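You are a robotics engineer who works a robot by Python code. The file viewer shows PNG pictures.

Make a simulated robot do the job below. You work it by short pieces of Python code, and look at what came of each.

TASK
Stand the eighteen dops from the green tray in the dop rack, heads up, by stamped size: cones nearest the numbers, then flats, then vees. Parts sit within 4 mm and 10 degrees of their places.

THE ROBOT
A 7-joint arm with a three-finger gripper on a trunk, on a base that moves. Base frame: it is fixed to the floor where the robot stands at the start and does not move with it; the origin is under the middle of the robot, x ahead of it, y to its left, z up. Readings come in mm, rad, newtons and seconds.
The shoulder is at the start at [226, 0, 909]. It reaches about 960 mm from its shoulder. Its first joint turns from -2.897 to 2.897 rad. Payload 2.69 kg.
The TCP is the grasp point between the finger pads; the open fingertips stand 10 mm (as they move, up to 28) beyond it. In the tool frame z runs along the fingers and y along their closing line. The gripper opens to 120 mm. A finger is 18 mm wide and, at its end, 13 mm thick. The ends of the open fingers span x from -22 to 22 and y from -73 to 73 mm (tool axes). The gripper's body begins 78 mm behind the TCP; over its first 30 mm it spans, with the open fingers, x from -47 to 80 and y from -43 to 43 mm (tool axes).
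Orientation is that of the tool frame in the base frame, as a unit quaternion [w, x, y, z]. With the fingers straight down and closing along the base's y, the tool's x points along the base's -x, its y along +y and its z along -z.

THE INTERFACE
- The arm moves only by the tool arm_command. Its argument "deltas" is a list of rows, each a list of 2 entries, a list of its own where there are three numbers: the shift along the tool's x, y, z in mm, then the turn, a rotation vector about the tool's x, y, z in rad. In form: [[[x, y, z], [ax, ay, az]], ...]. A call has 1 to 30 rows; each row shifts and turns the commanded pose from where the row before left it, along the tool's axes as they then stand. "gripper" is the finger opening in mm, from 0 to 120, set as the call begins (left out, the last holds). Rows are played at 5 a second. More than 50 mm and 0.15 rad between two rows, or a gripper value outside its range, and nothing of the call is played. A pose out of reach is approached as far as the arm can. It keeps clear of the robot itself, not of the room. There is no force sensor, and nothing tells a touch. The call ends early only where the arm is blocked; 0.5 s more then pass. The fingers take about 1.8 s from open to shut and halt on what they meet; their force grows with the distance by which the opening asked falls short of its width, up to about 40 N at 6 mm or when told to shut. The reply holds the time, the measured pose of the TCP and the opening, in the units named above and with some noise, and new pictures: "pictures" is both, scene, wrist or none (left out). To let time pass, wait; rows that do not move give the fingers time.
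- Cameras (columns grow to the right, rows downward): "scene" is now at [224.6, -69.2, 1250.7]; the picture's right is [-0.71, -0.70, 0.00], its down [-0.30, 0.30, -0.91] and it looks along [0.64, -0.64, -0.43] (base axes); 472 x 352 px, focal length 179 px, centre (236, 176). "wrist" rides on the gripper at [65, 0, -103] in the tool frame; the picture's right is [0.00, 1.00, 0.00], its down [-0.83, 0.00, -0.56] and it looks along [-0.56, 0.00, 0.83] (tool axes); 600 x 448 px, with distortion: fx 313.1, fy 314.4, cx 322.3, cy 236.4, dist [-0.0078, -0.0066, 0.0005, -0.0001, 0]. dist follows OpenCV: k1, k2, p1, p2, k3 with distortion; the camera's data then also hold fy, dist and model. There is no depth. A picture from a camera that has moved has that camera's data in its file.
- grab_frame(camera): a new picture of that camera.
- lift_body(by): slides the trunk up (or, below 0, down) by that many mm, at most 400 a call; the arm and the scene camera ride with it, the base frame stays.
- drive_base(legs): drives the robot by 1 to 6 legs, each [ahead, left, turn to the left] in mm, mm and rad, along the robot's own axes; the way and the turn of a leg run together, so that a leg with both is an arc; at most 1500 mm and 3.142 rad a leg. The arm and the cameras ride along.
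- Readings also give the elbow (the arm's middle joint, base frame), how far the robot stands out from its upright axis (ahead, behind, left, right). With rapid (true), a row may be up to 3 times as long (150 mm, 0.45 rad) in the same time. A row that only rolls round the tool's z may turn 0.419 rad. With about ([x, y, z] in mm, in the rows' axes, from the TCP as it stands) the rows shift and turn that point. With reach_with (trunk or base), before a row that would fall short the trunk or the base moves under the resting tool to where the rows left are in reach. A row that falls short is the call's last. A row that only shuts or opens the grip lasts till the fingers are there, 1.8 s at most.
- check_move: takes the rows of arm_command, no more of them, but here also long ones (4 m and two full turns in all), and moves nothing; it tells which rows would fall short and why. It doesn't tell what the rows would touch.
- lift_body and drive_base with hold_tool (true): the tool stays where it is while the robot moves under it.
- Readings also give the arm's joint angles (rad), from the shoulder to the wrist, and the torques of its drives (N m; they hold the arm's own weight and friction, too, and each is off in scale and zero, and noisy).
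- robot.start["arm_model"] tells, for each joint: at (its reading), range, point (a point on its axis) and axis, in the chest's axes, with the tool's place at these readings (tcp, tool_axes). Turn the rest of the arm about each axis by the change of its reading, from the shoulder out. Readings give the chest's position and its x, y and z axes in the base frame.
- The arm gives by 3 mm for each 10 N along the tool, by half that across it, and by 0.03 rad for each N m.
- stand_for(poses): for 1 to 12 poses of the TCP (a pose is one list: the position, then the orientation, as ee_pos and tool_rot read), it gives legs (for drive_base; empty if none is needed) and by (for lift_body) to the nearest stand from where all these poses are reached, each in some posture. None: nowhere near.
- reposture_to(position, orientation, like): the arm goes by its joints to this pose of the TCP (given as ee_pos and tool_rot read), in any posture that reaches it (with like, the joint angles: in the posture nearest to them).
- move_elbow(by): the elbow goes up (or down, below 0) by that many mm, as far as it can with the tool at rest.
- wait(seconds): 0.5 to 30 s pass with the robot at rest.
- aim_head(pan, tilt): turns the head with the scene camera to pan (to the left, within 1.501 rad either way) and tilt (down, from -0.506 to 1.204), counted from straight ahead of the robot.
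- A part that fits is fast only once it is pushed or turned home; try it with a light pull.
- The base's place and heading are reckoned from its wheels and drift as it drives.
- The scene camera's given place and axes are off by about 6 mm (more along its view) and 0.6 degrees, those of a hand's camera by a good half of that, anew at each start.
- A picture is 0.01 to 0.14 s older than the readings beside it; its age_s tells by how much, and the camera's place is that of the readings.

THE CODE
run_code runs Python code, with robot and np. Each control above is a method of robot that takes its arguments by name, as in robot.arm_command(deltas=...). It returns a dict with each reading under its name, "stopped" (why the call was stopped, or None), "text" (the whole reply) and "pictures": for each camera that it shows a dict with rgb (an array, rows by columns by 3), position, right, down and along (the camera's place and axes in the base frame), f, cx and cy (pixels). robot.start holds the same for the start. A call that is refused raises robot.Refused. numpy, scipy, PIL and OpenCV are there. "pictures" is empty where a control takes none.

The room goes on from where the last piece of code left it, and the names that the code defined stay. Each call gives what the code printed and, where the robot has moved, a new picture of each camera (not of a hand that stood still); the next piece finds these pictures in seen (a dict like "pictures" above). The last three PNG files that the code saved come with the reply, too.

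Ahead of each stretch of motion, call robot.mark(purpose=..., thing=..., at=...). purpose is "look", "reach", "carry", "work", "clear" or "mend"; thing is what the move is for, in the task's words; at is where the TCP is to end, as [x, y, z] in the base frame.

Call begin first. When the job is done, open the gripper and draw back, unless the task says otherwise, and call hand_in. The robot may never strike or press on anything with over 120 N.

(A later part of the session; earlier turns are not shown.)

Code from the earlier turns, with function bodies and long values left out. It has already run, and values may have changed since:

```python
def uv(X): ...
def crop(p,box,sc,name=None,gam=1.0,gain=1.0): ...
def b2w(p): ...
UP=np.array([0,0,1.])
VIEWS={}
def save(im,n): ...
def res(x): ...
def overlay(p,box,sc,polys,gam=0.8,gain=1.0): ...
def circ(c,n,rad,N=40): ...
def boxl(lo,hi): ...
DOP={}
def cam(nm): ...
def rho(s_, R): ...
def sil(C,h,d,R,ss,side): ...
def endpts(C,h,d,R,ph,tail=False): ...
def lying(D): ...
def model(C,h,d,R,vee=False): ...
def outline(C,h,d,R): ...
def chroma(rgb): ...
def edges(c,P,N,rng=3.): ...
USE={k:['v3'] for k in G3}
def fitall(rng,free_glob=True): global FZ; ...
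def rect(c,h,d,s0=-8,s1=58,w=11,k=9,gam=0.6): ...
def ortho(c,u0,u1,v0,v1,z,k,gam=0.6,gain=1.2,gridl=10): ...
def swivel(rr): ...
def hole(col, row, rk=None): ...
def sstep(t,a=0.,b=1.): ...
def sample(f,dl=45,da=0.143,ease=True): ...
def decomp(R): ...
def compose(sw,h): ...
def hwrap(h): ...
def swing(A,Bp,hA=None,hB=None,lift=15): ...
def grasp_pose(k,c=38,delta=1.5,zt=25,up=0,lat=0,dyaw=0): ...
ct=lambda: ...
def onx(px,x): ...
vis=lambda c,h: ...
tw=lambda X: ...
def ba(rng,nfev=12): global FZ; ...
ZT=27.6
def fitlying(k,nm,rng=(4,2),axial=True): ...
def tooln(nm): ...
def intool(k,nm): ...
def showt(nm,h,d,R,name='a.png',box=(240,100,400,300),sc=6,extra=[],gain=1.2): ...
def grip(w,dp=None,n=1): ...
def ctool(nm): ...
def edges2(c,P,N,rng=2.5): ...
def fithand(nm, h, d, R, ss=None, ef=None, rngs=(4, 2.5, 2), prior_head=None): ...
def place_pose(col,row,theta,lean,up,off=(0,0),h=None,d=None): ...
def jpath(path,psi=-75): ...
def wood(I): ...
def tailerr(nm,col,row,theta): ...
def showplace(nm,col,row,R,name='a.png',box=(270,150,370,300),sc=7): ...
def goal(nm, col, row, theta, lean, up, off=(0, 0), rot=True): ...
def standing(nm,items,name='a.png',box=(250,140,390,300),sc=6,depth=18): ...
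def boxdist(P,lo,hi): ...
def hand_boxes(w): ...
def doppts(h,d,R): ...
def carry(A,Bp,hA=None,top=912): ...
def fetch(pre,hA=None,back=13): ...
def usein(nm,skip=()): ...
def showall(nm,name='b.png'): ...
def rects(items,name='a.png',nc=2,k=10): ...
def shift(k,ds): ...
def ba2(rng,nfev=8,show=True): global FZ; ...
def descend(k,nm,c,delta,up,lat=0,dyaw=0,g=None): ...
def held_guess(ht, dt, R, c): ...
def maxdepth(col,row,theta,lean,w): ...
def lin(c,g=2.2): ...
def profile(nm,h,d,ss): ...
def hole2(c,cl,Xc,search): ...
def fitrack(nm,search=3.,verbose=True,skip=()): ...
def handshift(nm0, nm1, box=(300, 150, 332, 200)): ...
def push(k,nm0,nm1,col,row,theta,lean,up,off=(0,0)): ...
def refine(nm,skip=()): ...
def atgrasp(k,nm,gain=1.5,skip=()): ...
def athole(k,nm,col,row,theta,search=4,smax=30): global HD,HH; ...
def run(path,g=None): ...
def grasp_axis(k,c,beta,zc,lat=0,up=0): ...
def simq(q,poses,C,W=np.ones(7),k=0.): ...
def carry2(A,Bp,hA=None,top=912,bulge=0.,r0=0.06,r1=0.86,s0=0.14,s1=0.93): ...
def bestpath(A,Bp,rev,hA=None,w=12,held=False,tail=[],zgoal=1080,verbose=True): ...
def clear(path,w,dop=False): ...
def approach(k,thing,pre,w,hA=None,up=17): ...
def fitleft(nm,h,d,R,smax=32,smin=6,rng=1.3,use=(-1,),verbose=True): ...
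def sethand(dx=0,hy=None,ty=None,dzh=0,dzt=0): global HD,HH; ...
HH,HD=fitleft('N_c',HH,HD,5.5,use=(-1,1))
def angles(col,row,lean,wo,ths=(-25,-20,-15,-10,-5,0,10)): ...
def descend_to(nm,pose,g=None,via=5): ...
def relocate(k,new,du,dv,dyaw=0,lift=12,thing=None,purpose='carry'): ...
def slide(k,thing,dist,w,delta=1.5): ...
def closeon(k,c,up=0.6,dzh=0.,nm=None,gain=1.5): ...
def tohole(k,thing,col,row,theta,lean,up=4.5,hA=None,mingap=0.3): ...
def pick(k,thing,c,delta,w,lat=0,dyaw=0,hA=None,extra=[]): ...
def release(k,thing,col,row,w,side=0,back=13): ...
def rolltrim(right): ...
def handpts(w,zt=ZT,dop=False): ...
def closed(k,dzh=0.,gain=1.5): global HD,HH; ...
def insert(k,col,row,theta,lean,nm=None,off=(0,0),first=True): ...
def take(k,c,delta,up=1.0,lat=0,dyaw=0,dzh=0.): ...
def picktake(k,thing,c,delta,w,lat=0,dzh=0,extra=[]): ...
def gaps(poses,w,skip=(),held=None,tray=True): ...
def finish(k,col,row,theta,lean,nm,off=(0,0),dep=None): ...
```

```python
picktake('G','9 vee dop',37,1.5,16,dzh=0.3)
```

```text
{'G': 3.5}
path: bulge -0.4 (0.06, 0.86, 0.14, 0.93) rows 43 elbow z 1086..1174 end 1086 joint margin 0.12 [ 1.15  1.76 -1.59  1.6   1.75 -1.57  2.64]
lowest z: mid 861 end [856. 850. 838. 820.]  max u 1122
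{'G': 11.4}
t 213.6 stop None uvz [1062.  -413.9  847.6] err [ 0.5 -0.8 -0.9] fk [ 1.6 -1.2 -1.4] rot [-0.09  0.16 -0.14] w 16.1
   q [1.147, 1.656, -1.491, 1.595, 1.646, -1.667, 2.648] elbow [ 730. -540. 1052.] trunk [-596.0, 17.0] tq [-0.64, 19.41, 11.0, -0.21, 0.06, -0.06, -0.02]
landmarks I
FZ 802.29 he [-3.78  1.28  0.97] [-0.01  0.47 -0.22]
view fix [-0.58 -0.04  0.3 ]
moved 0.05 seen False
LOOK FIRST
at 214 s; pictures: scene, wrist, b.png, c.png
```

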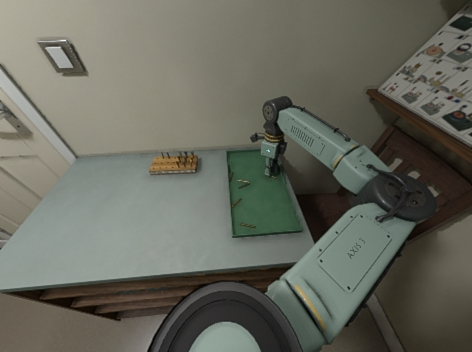

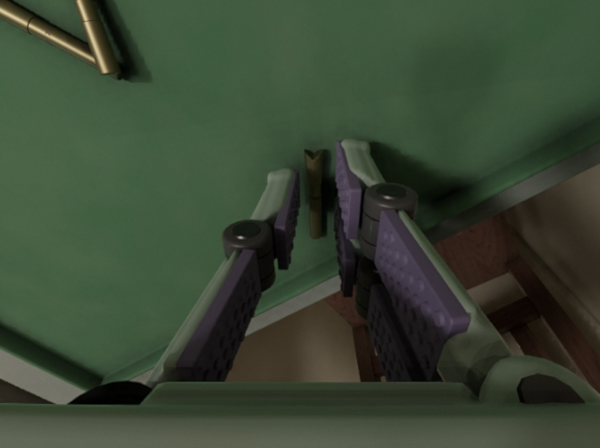

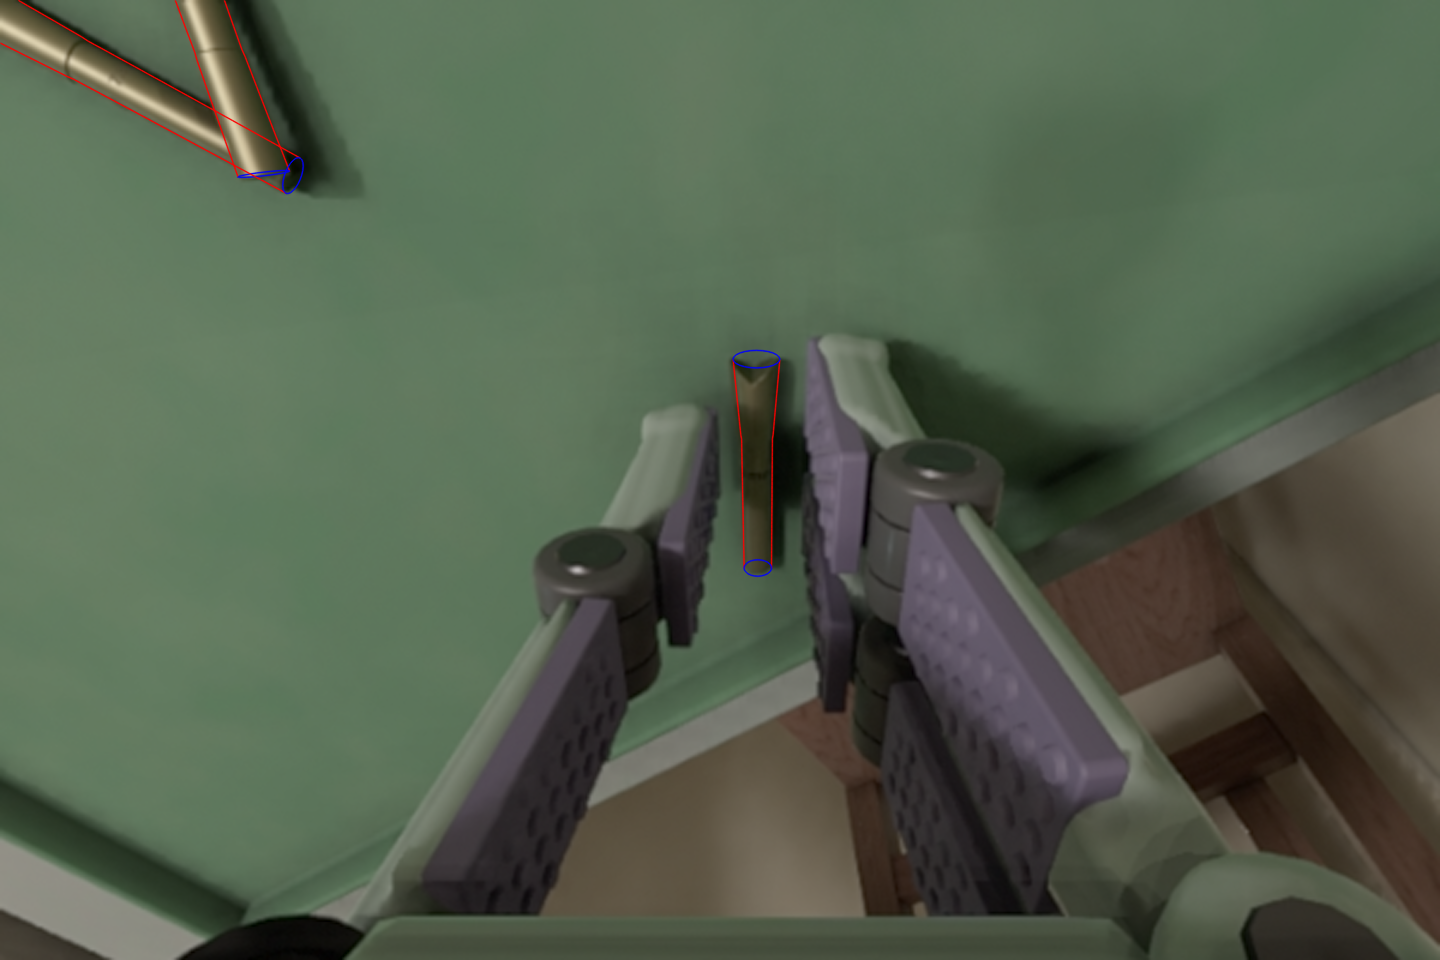

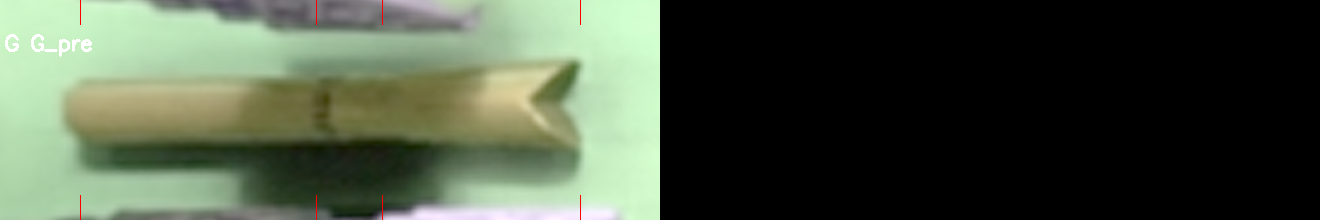

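```python
fitlying('G','G_pre',(3,2),axial=False);USE['G']=['G_pre'];take('G',37,1.5,dzh=0.2)
```

```text
G edges 4 cost 0.0 head [1068.8 -403.3  806.8] yaw 55.1
t 214.4 stop None uvz [1063.5 -412.2  832.5] err [1.6 0.4 1.3] fk [2.5 0.  1.5] rot [ 0.02  0.19 -0.03] w 16.1
   q [1.143, 1.634, -1.506, 1.599, 1.623, -1.653, 2.651] elbow [ 731. -538. 1044.] trunk [-596.0, 17.0] tq [0.24, 19.3, 10.6, -0.36, -0.13, 0.11, 0.02]
landmarks I
in tool: head [11.09 -1.15 25.61] tail [-38.85  -1.24  28.08] tips above floor [2.26 3.27]
t 216.0 stop None uvz [1061.4 -413.2  830.5] err [0.6 0.9 0.4] fk [3.2 0.2 1. ] rot [0.16 0.11 0.07] w 9.0
   q [1.143, 1.632, -1.508, 1.595, 1.623, -1.655, 2.649] elbow [ 730. -541. 1040.] trunk [-596.0, 17.0] tq [-0.85, 19.07, 10.28, 0.03, 0.24, 0.0, -0.08]
landmarks 
in tool: head [12.53 -0.85 23.75] tail [-37.4   -0.81  26.3 ] tips above floor [0.41 1.5 ]
hand guess [12.53  0.   23.8 ] [-37.38   1.53  26.15]
at 216 s; pictures: scene, wrist, a.png
```

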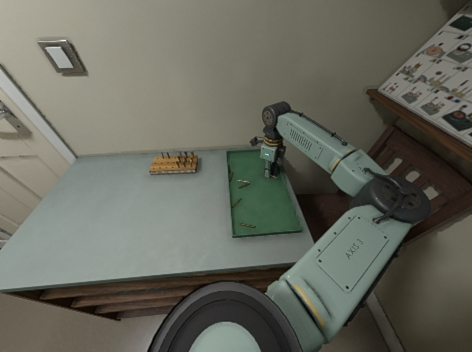

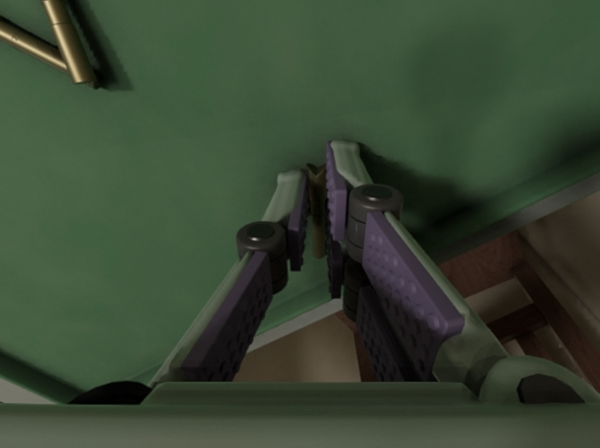

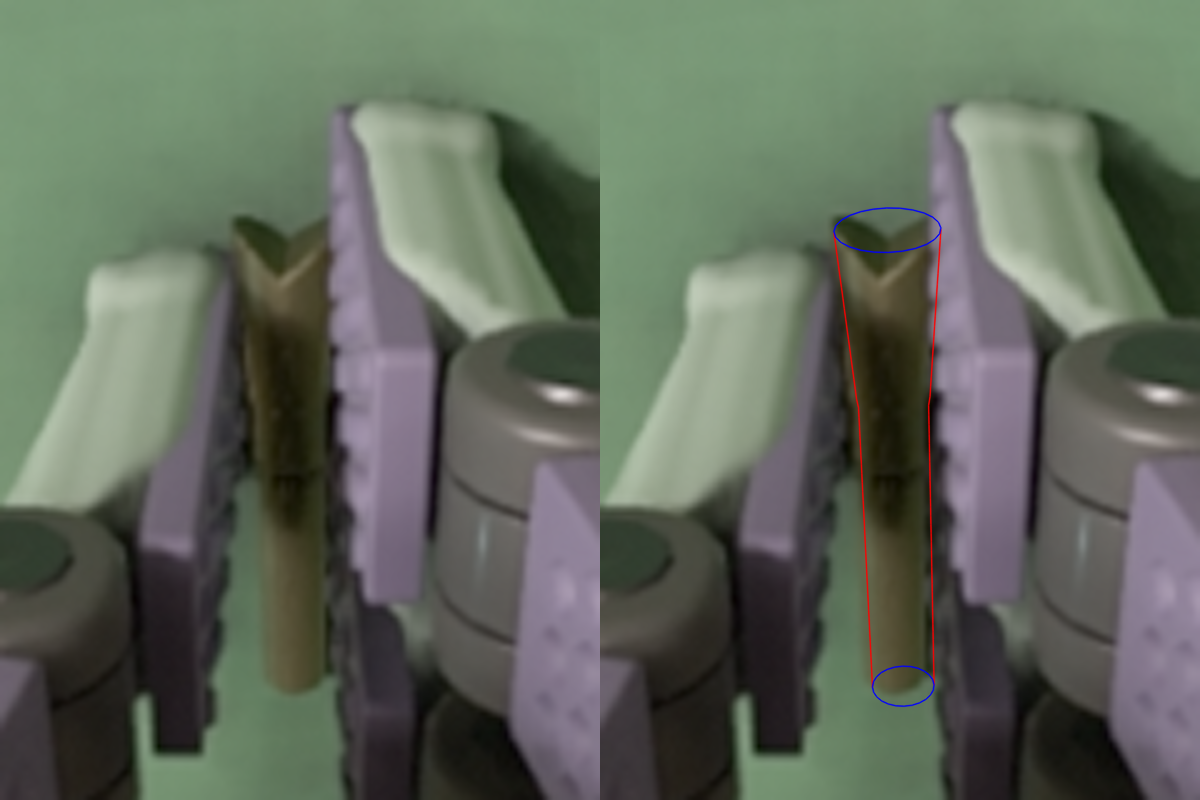

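```python
sethand(1.05,-0.15,0.6,0.45,0.45);showt('G_c',HH,HD,4.5,box=(260,120,380,280),gain=1.5,sc=5);angles(3,2,2,13,(-20,-15,-10,-5,0))
```

```text
-20 {'hole16': 2.6, 'hole9': 11.2, 'hole18': 3.3, 'hole2': 11.3} {'hole16': 0.9, 'hole9': 9.3, 'hole18': 1.4, 'hole2': 9.6} q6 -1.84
-15 {'hole16': 2.5, 'hole9': 9.3, 'hole18': 3.9, 'hole2': 5.8} {'hole16': 0.5, 'hole9': 7.4, 'hole18': 2.0, 'hole2': 4.0} q6 -1.78
-10 {'hole16': 2.7, 'hole9': 7.2, 'hole18': 4.3, 'hole2': 0.4} {'hole16': 0.7, 'hole9': 5.4, 'hole18': 2.5, 'hole2': -1.5} q6 -1.70
-5 {'hole16': 3.0, 'hole9': 4.8, 'hole18': 4.5, 'hole2': -4.6} {'hole16': 1.0, 'hole9': 3.2, 'hole18': 2.7, 'hole2': -5.5} q6 -1.62
0 {'hole16': 3.0, 'hole9': 2.2, 'hole18': 4.6, 'hole2': -5.5} {'hole16': 1.0, 'hole9': 0.9, 'hole18': 2.7, 'hole2': -5.5} q6 -1.53
at 216 s; pictures: a.png
```

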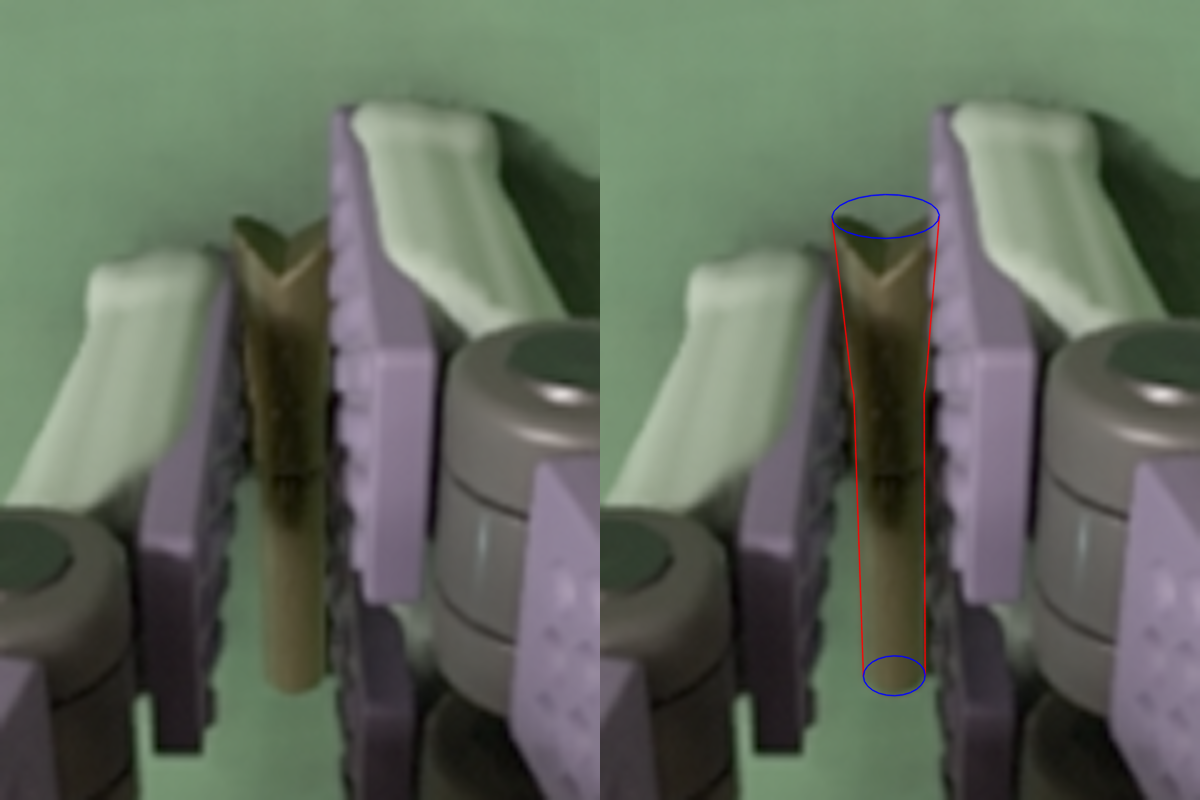

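```python
tohole('G','9 vee dop',3,2,-16,2)
```

```text
path: bulge 0 (0.06, 0.7, 0.25, 0.93) rows 42 elbow z 1052..1166 end 1097 joint margin 0.13 [ 0.1   1.85 -2.23  1.81  0.41 -1.72 -0.84]
lowest z: mid 847 end [838. 831. 827. 812.]  max u 1194
max depth 13.9 {'hole16': 2.4, 'hole9': 3.5, 'hole18': 3.8, 'hole8': 2.0, 'hole7': 10.5, 'hole2': 6.9}
t 225.8 stop None uvz [1161.1  -17.8  868.9] err [-1.3 -0.3 -0. ] fk [-0.8 -0.7  1.5] rot [-0.33 -0.01  0.32] w 9.0
   q [0.194, 1.761, -2.073, 1.822, 0.295, -1.773, -0.986] elbow [ 902. -266. 1064.] trunk [-596.0, 17.0] tq [-0.29, 19.9, 8.9, -1.42, -1.52, -0.92, -0.04]
rack [1155.48  -24.49  825.43] yaw -1.96 holes [3, 10, 11, 13, 20] rms 0.03 sd [0.09 0.08 0.12]
side fit: inliers 24/24 head [13.58 -0.21 24.2 ] tail [-36.36   0.75  26.55]
tail - hole: fwd -1.78 right -0.42 up 5.79   lean fwd 2.0 right 0.0
at 226 s; pictures: scene, wrist, a.png
```

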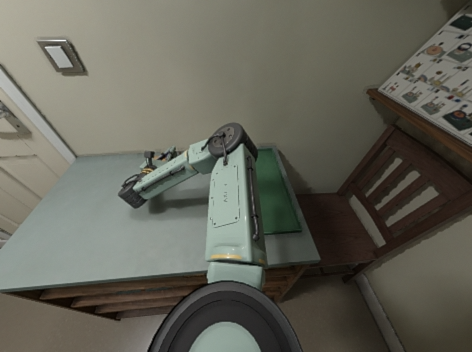

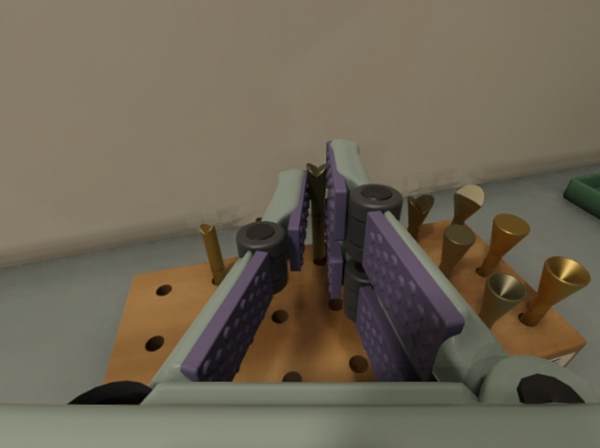

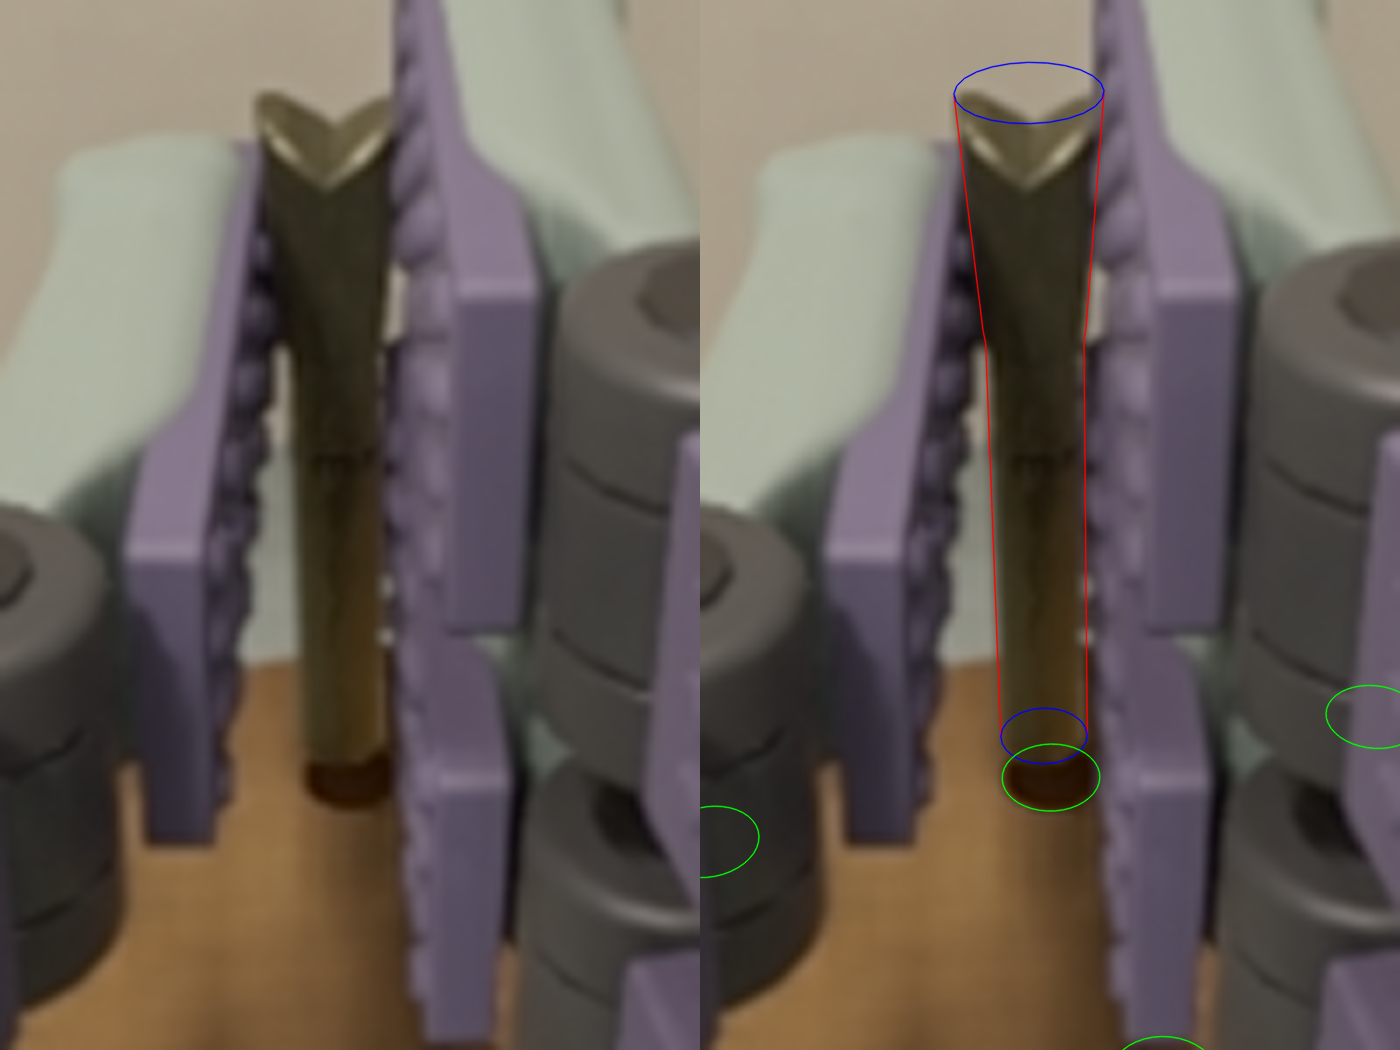

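```python
if insert('G',3,2,-16,2,off=(0.15,0)): release('G','9 vee dop',3,2,13,side=-0.5)
```

```text
tail - hole: fwd -0.45 right -0.29 up 0.64   lean fwd 2.0 right -0.0
tail - hole: fwd 0.29 right 0.04 up -4.54   lean fwd 2.0 right 0.0
tail - hole: fwd 0.04 right -0.65 up -10.08   lean fwd 2.0 right -0.1
slip (0.0, 0.0, 1.0) rack [1155.3  -24.5  826.3] -1.93
t 227.7 stop None uvz [1162.7  -18.2  854.7] err [-1.2  0.1  1.2] fk [-0.5  0.2  1. ] rot [-0.26  0.01  0.24] w 9.0
   q [0.183, 1.733, -2.094, 1.799, 0.276, -1.77, -0.974] elbow [ 904. -262. 1059.] trunk [-596.0, 17.0] tq [-0.08, 20.33, 9.28, -0.9, -1.7, -0.67, 0.01]
t 229.2 stop None uvz [1144.4  -13.3  875.5] err [ 1.5 -1.5 -2. ] fk [ 0.1 -3.5 -1.2] rot [-0.08 -0.06  0.21] w 13.1
   q [0.188, 1.785, -2.065, 1.874, 0.325, -1.817, -0.977] elbow [ 901. -264. 1076.] trunk [-596.0, 17.0] tq [-0.75, 18.57, 8.46, -1.81, -1.58, -0.83, -0.14]
rack [1156.01  -24.78  824.89] yaw -1.86 holes [3, 4, 10, 11, 13, 20] rms 0.06 sd [0.09 0.08 0.13]
at 229 s; pictures: scene, wrist, b.png, a.png
```

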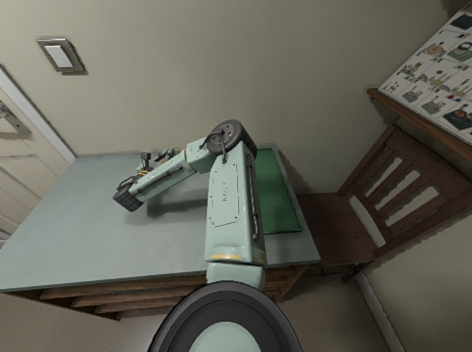

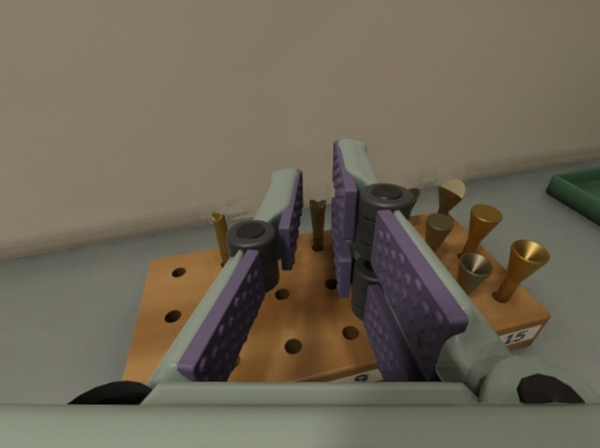

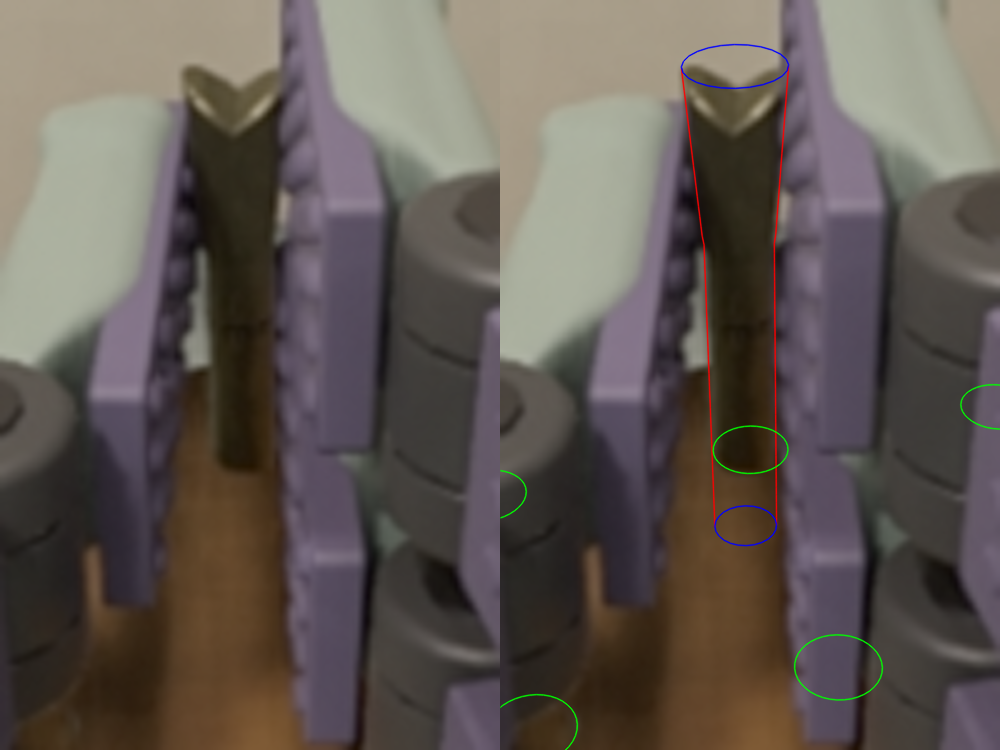

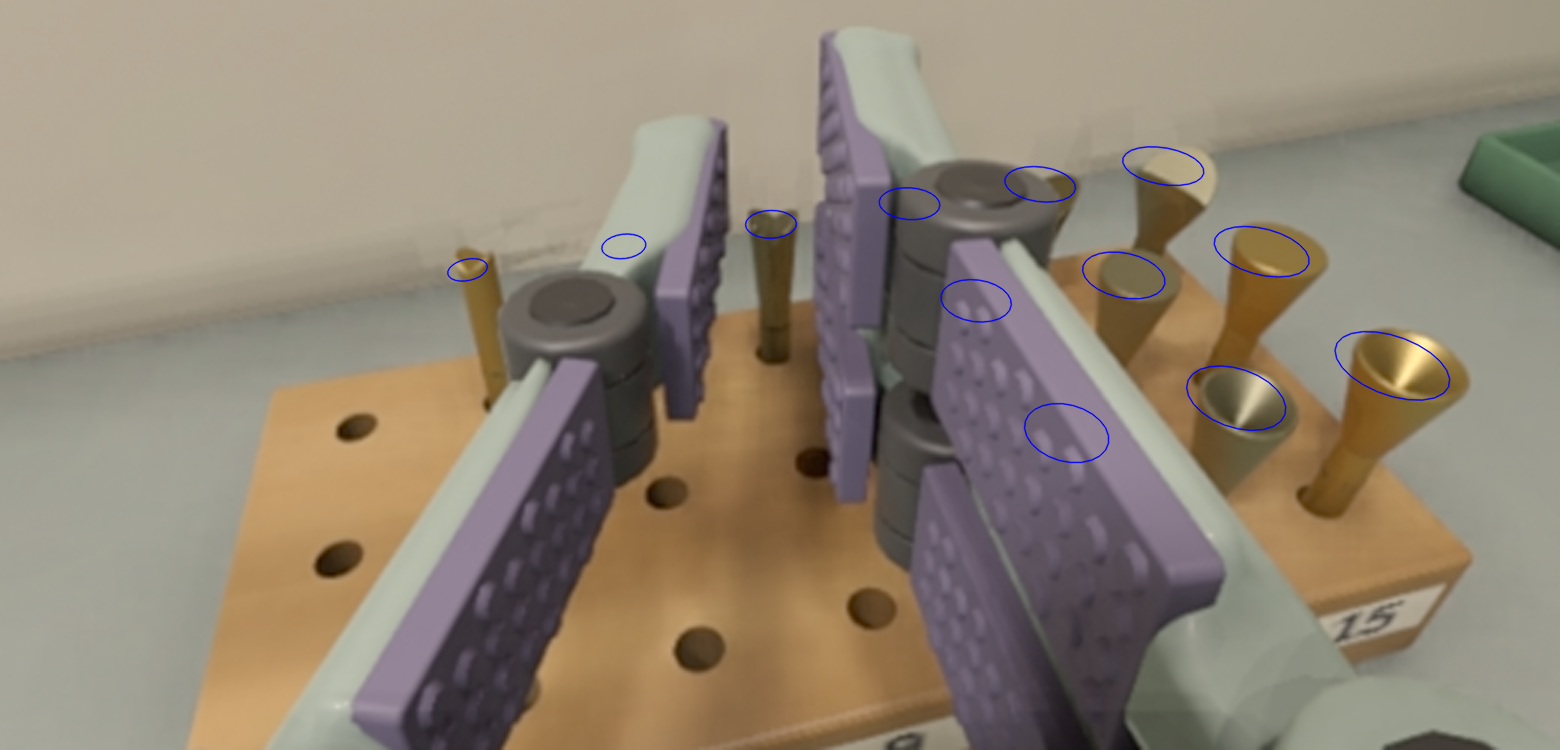

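```python
for c_ in(9,10,11,12):print(c_,gaps([grasp_pose('M',c_,0,ZT,1)],13))
for k_ in 'MDCHIQ':
    h,d=lying(DOP[k_]);print(k_,uv(h)[0].round(1),uv(h-50*d)[0].round(1),USE[k_])
import copy
sv=copy.deepcopy(DOP['M'])
for du,dv in((0,-22),(0,-26),(-5,-24)):
    DOP['M']['h']=sv['h']+b2w([du,dv,0]);print(du,dv,gaps([grasp_pose('M',37,1.5,ZT,1),grasp_pose('M',11,0,ZT,1)],16))
DOP['M']=sv
```

```text
9 {'M': 3.3, 'wallL': 3.8}
10 {'M': 3.3, 'wallL': 3.2}
11 {'M': 3.3, 'wallL': 2.4}
12 {'M': 3.2, 'wallL': 1.7}
M [ 918.7 -256.4  806.8] [ 953.3 -292.5  805.5] ['v3', 'v0', 'E_pre', 'E_g', 'E_c', 'P_pre', 'P_g', 'P_c', 'N_pre', 'N_g', 'N_c', 'K_pre', 'K_g', 'K_c']
D [1041.2 -256.   806.8] [1088.7 -271.3  805.5] ['v2', 'v0', 'E_pre', 'E_g', 'E_c', 'B_pre', 'A_pre', 'A_g', 'A_c', 'K_pre', 'K_g', 'K_c']
C [1085.9 -260.   805.5] [1135.7 -255.6  805.5] ['v2', 'v0', 'E_pre', 'J_pre', 'J_g', 'J_c', 'B_pre', 'A_pre', 'A_g', 'A_c', 'K_pre', 'B_g', 'B_c']
H [1021.7 -330.9  812.4] [1044.5 -286.9  805.7] ['v2', 'v3', 'E_pre', 'E_g', 'E_c', 'J_g', 'P_pre', 'N_pre', 'B_pre', 'K_pre', 'K_g', 'K_c', 'F_pre', 'F_g', 'F_c', 'L_pre', 'L_g', 'L_c']
I [1001.2 -286.7  806. ] [1021.6 -332.3  805.4] ['v3', 'v0', 'E_pre', 'E_g', 'E_c', 'J_pre', 'J_g', 'J_c', 'P_pre', 'P_g', 'P_c', 'N_pre', 'K_pre', 'K_g', 'K_c', 'F_pre', 'F_g', 'F_c', 'G_pre', 'G_g']
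Q [ 850.4 -277.8  805.5] [ 834.1 -325.1  805.4] ['v3', 'J_pre', 'J_g', 'J_c', 'P_pre', 'P_g', 'P_c', 'N_pre', 'N_g', 'R_pre', 'R_g', 'R2_g', 'R2_c']
0 -22 {'M': 3.5, 'wallL': 4.4}
0 -26 {'M': 3.5, 'wallL': 8.4}
-5 -24 {'M': 3.5, 'wallL': 6.4}
at 229 s; pictures: none, as the robot has not moved
```

```python
nm=pick('M','9 flat dop',10,0,13,extra=['Q','I'])
```

```text
{'M': 3.3, 'wallL': 3.2}
path: bulge 0.2 (0.06, 0.7, 0.25, 0.93) rows 33 elbow z 958..1112 end 958 joint margin 0.01 [ 1.16  1.38 -1.27  2.13  1.57 -1.92  1.76]
lowest z: mid 862 end [856. 849. 838. 820.]  max u 1175
{'hole9': 9.4, 'wallL': 5.3}
t 236.8 stop None uvz [ 945.9 -286.5  847.4] err [-0.4 -1.3 -0.5] fk [ 0.2  1.  -0.2] rot [ 0.03 -0.16  0.04] w 13.1
   q [1.23, 1.751, -1.487, 2.133, 1.763, -1.545, 1.726] elbow [ 700. -549. 1089.] trunk [-596.0, 17.0] tq [0.22, 13.89, 9.89, -1.35, -0.07, 0.08, -0.01]
landmarks MQCD
FZ 802.22 he [-3.79  1.28  0.97] [-0.01  0.47 -0.22]
view fix [ 0.93 -0.41 -0.06]
moved 0.13 seen True
at 237 s; pictures: scene, wrist, b.png, c.png
```

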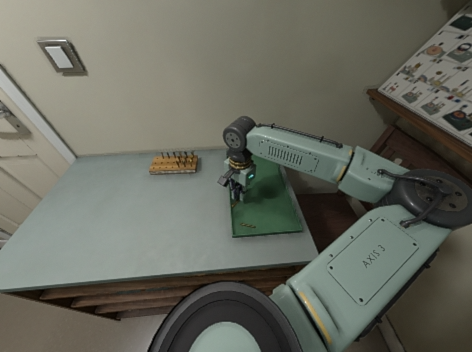

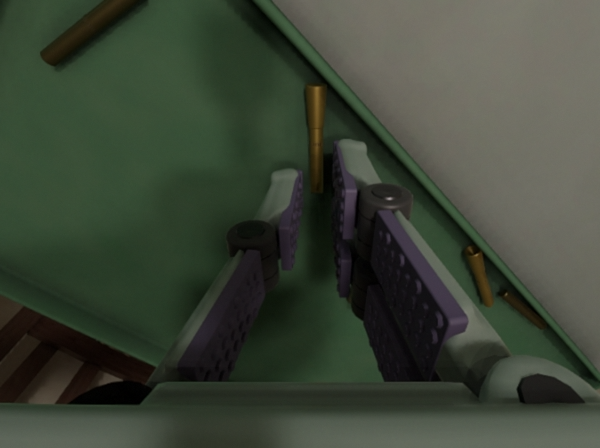

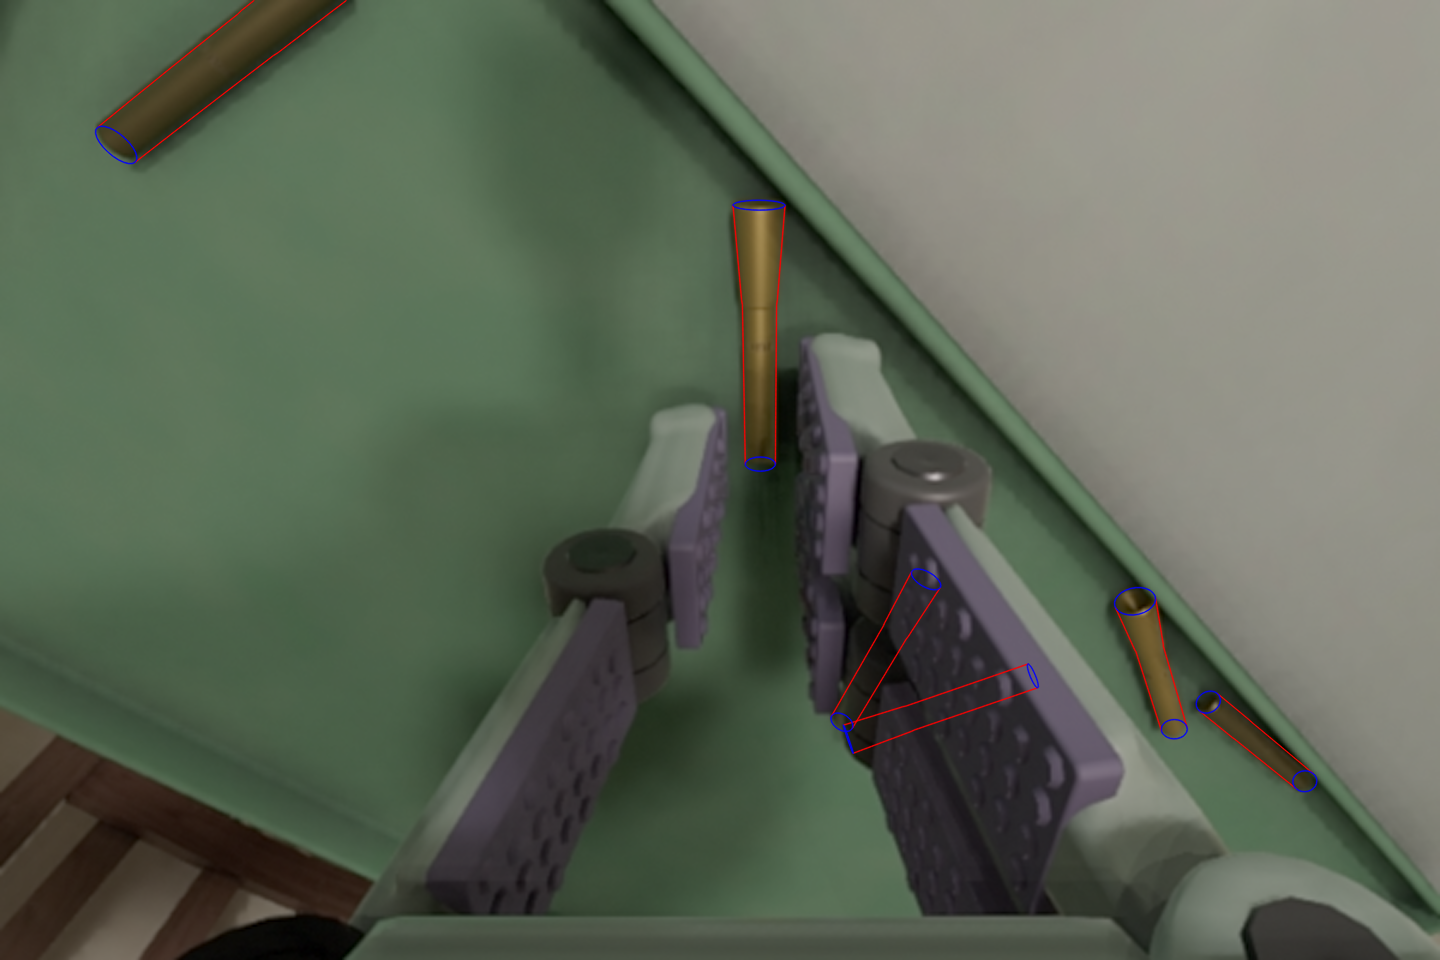

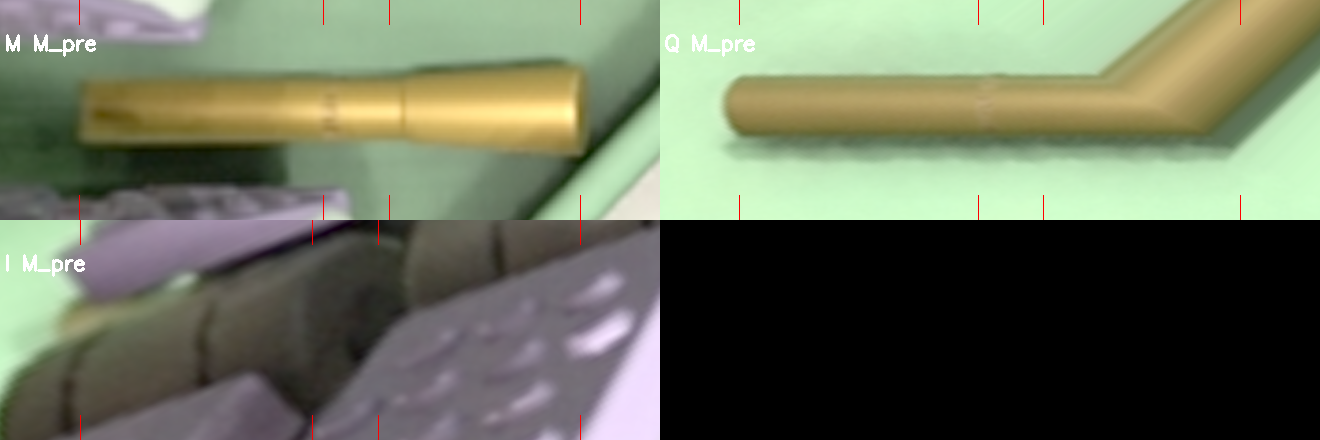

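```python
descend_to('M_pre',grasp_pose('M',10,0,ZT,1.0));ht,dt=atgrasp('M','M_g')
a_=[crop(VIEWS[n_],(455,y0,560,y0+105),8,None,0.6,1.6) for n_,y0 in(('M_pre',235),('M_g',250))];save(np.hstack(a_),'b.png')
```

```text
t 237.5 stop None uvz [ 945.9 -286.7  832.5] err [-0.5 -1.8  2.1] fk [-0.3 -0.7  1.2] rot [-0.07 -0.09 -0.06] w 13.1
   q [1.232, 1.728, -1.52, 2.143, 1.724, -1.527, 1.73] elbow [ 698. -553. 1077.] trunk [-596.0, 17.0] tq [-0.83, 13.07, 9.45, -1.22, -0.03, -0.01, -0.08]
landmarks MQCD
in tool: head [40.49  0.48 24.85] tail [-9.49  0.49 26.36] tips above floor [1.82 1.99]
at 238 s; pictures: scene, wrist, a.png, b.png
```

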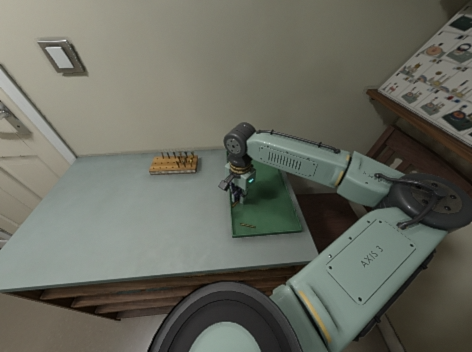

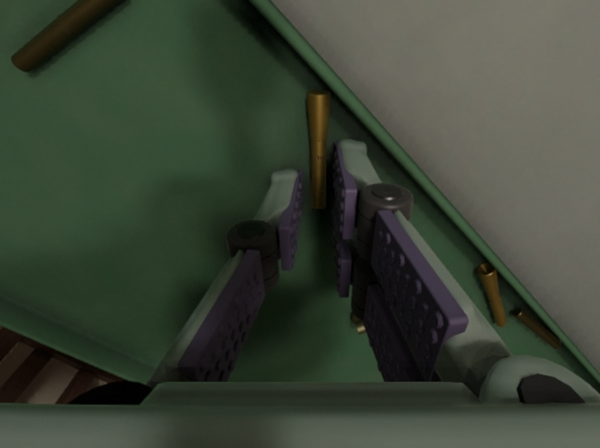

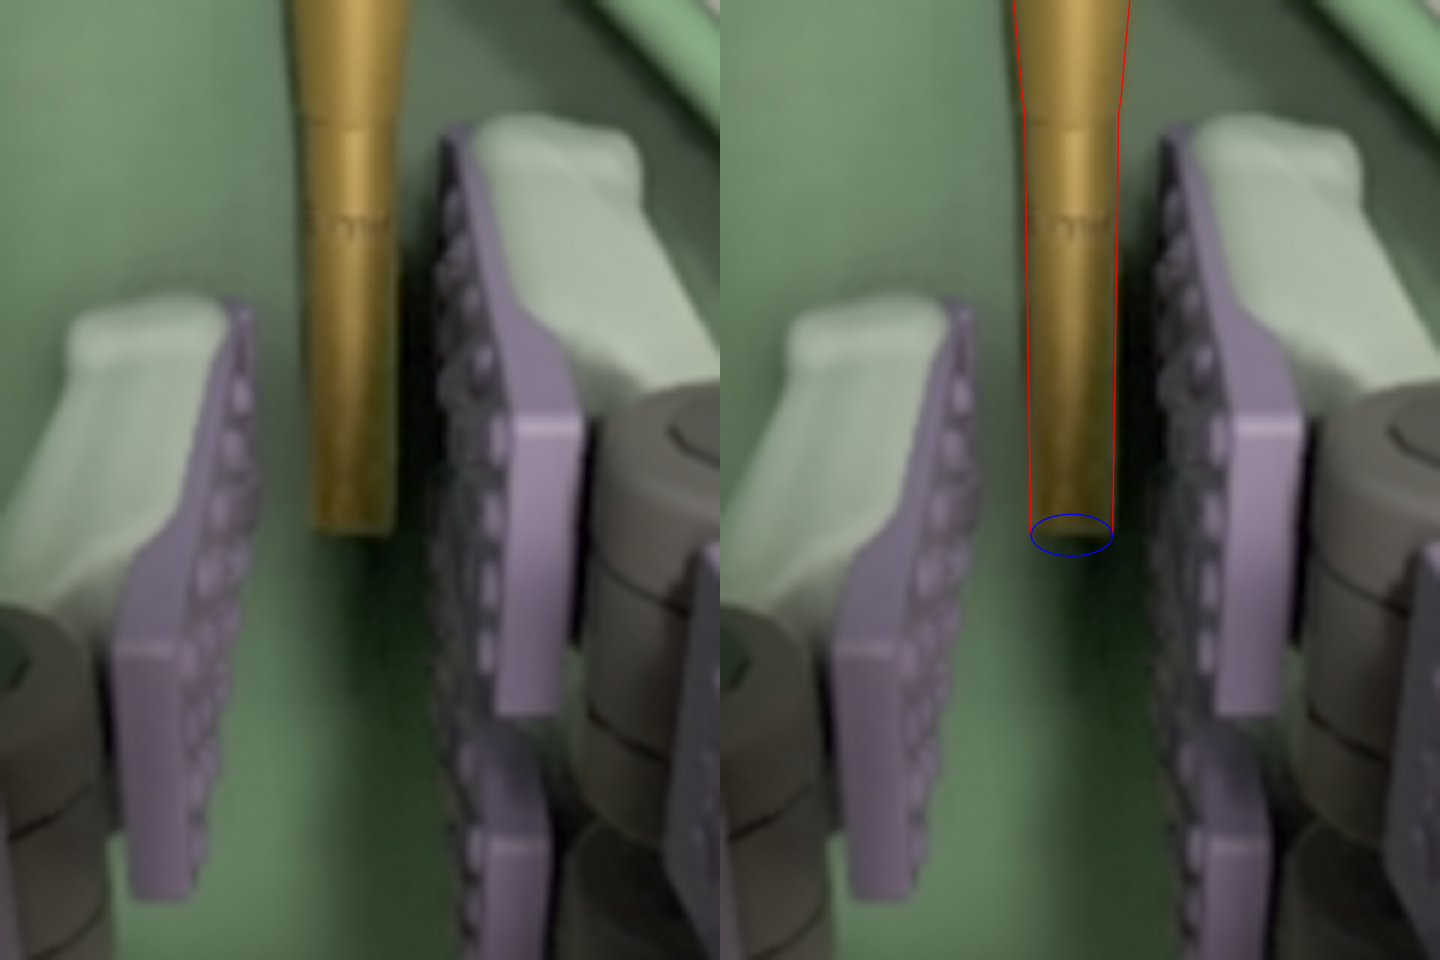

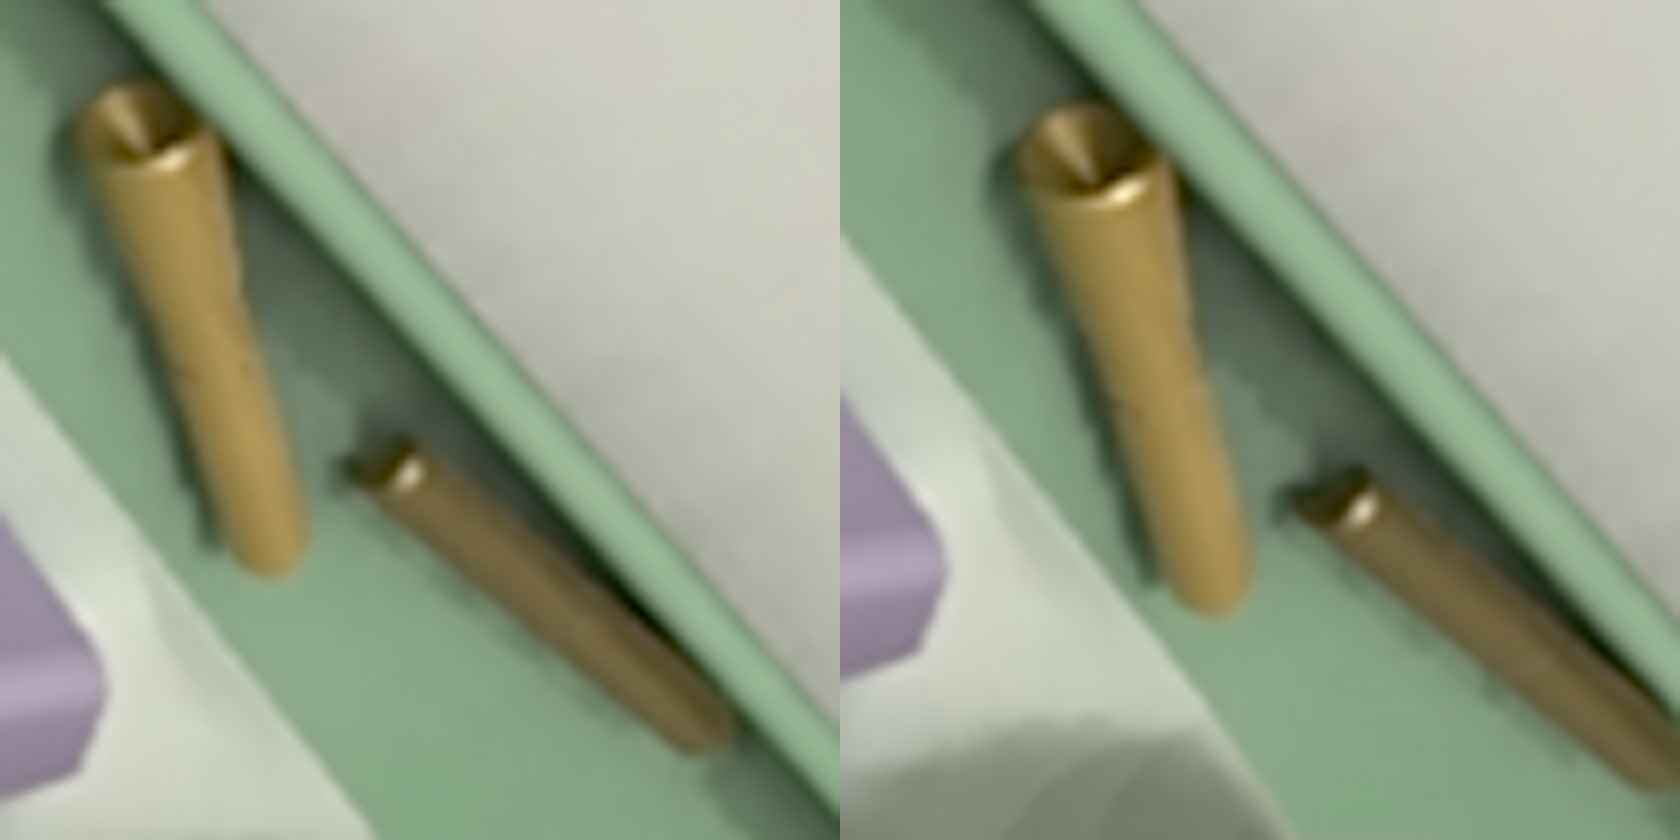

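```python
grip(0,-UP*0.6,n=1)
relocate('M','M2',0,-24,0,lift=5,thing='9 flat dop')
slide('M2','9 flat dop',27,16)
```

```text
t 238.7 stop None uvz [ 945.1 -286.   830.4] err [-1.2 -1.1  0.6] fk [-0.6 -0.1  0.7] rot [-0.07 -0.09  0.04] w 6.5
   q [1.232, 1.726, -1.522, 2.143, 1.724, -1.525, 1.731] elbow [ 702. -553. 1077.] trunk [-596.0, 17.0] tq [-0.08, 13.84, 8.81, -1.5, -0.16, -0.11, -0.09]
t 240.0 stop None uvz [ 946.  -308.8  830. ] err [-0.4  0.1  0. ] fk [-0.6  0.6  0.8] rot [-0.07 -0.09 -0.06] w 6.5
   q [1.281, 1.716, -1.518, 2.131, 1.717, -1.536, 1.67] elbow [ 687. -561. 1071.] trunk [-596.0, 17.0] tq [-1.23, 13.99, 8.73, -1.11, -0.08, 0.14, -0.01]
t 241.7 stop None uvz [ 927.3 -288.4  832.2] err [0.1 0.4 1.3] fk [-0.3  1.7  1.2] rot [-0.06  0.01 -0.15] w 16.0
   q [1.274, 1.74, -1.511, 2.215, 1.717, -1.52, 1.763] elbow [ 688. -556. 1079.] trunk [-596.0, 17.0] tq [0.53, 12.85, 8.61, -0.98, -0.05, 0.04, -0.11]
landmarks QD
M2 edges 37 cost 14.7 head [ 921.3 -282.7  806.7] yaw 133.9
in tool: head [ 8.4  -1.19 25.06] tail [-41.53  -1.17  27.66] tips above floor [1.62 2.74]
at 242 s; pictures: scene, wrist, a.png
```

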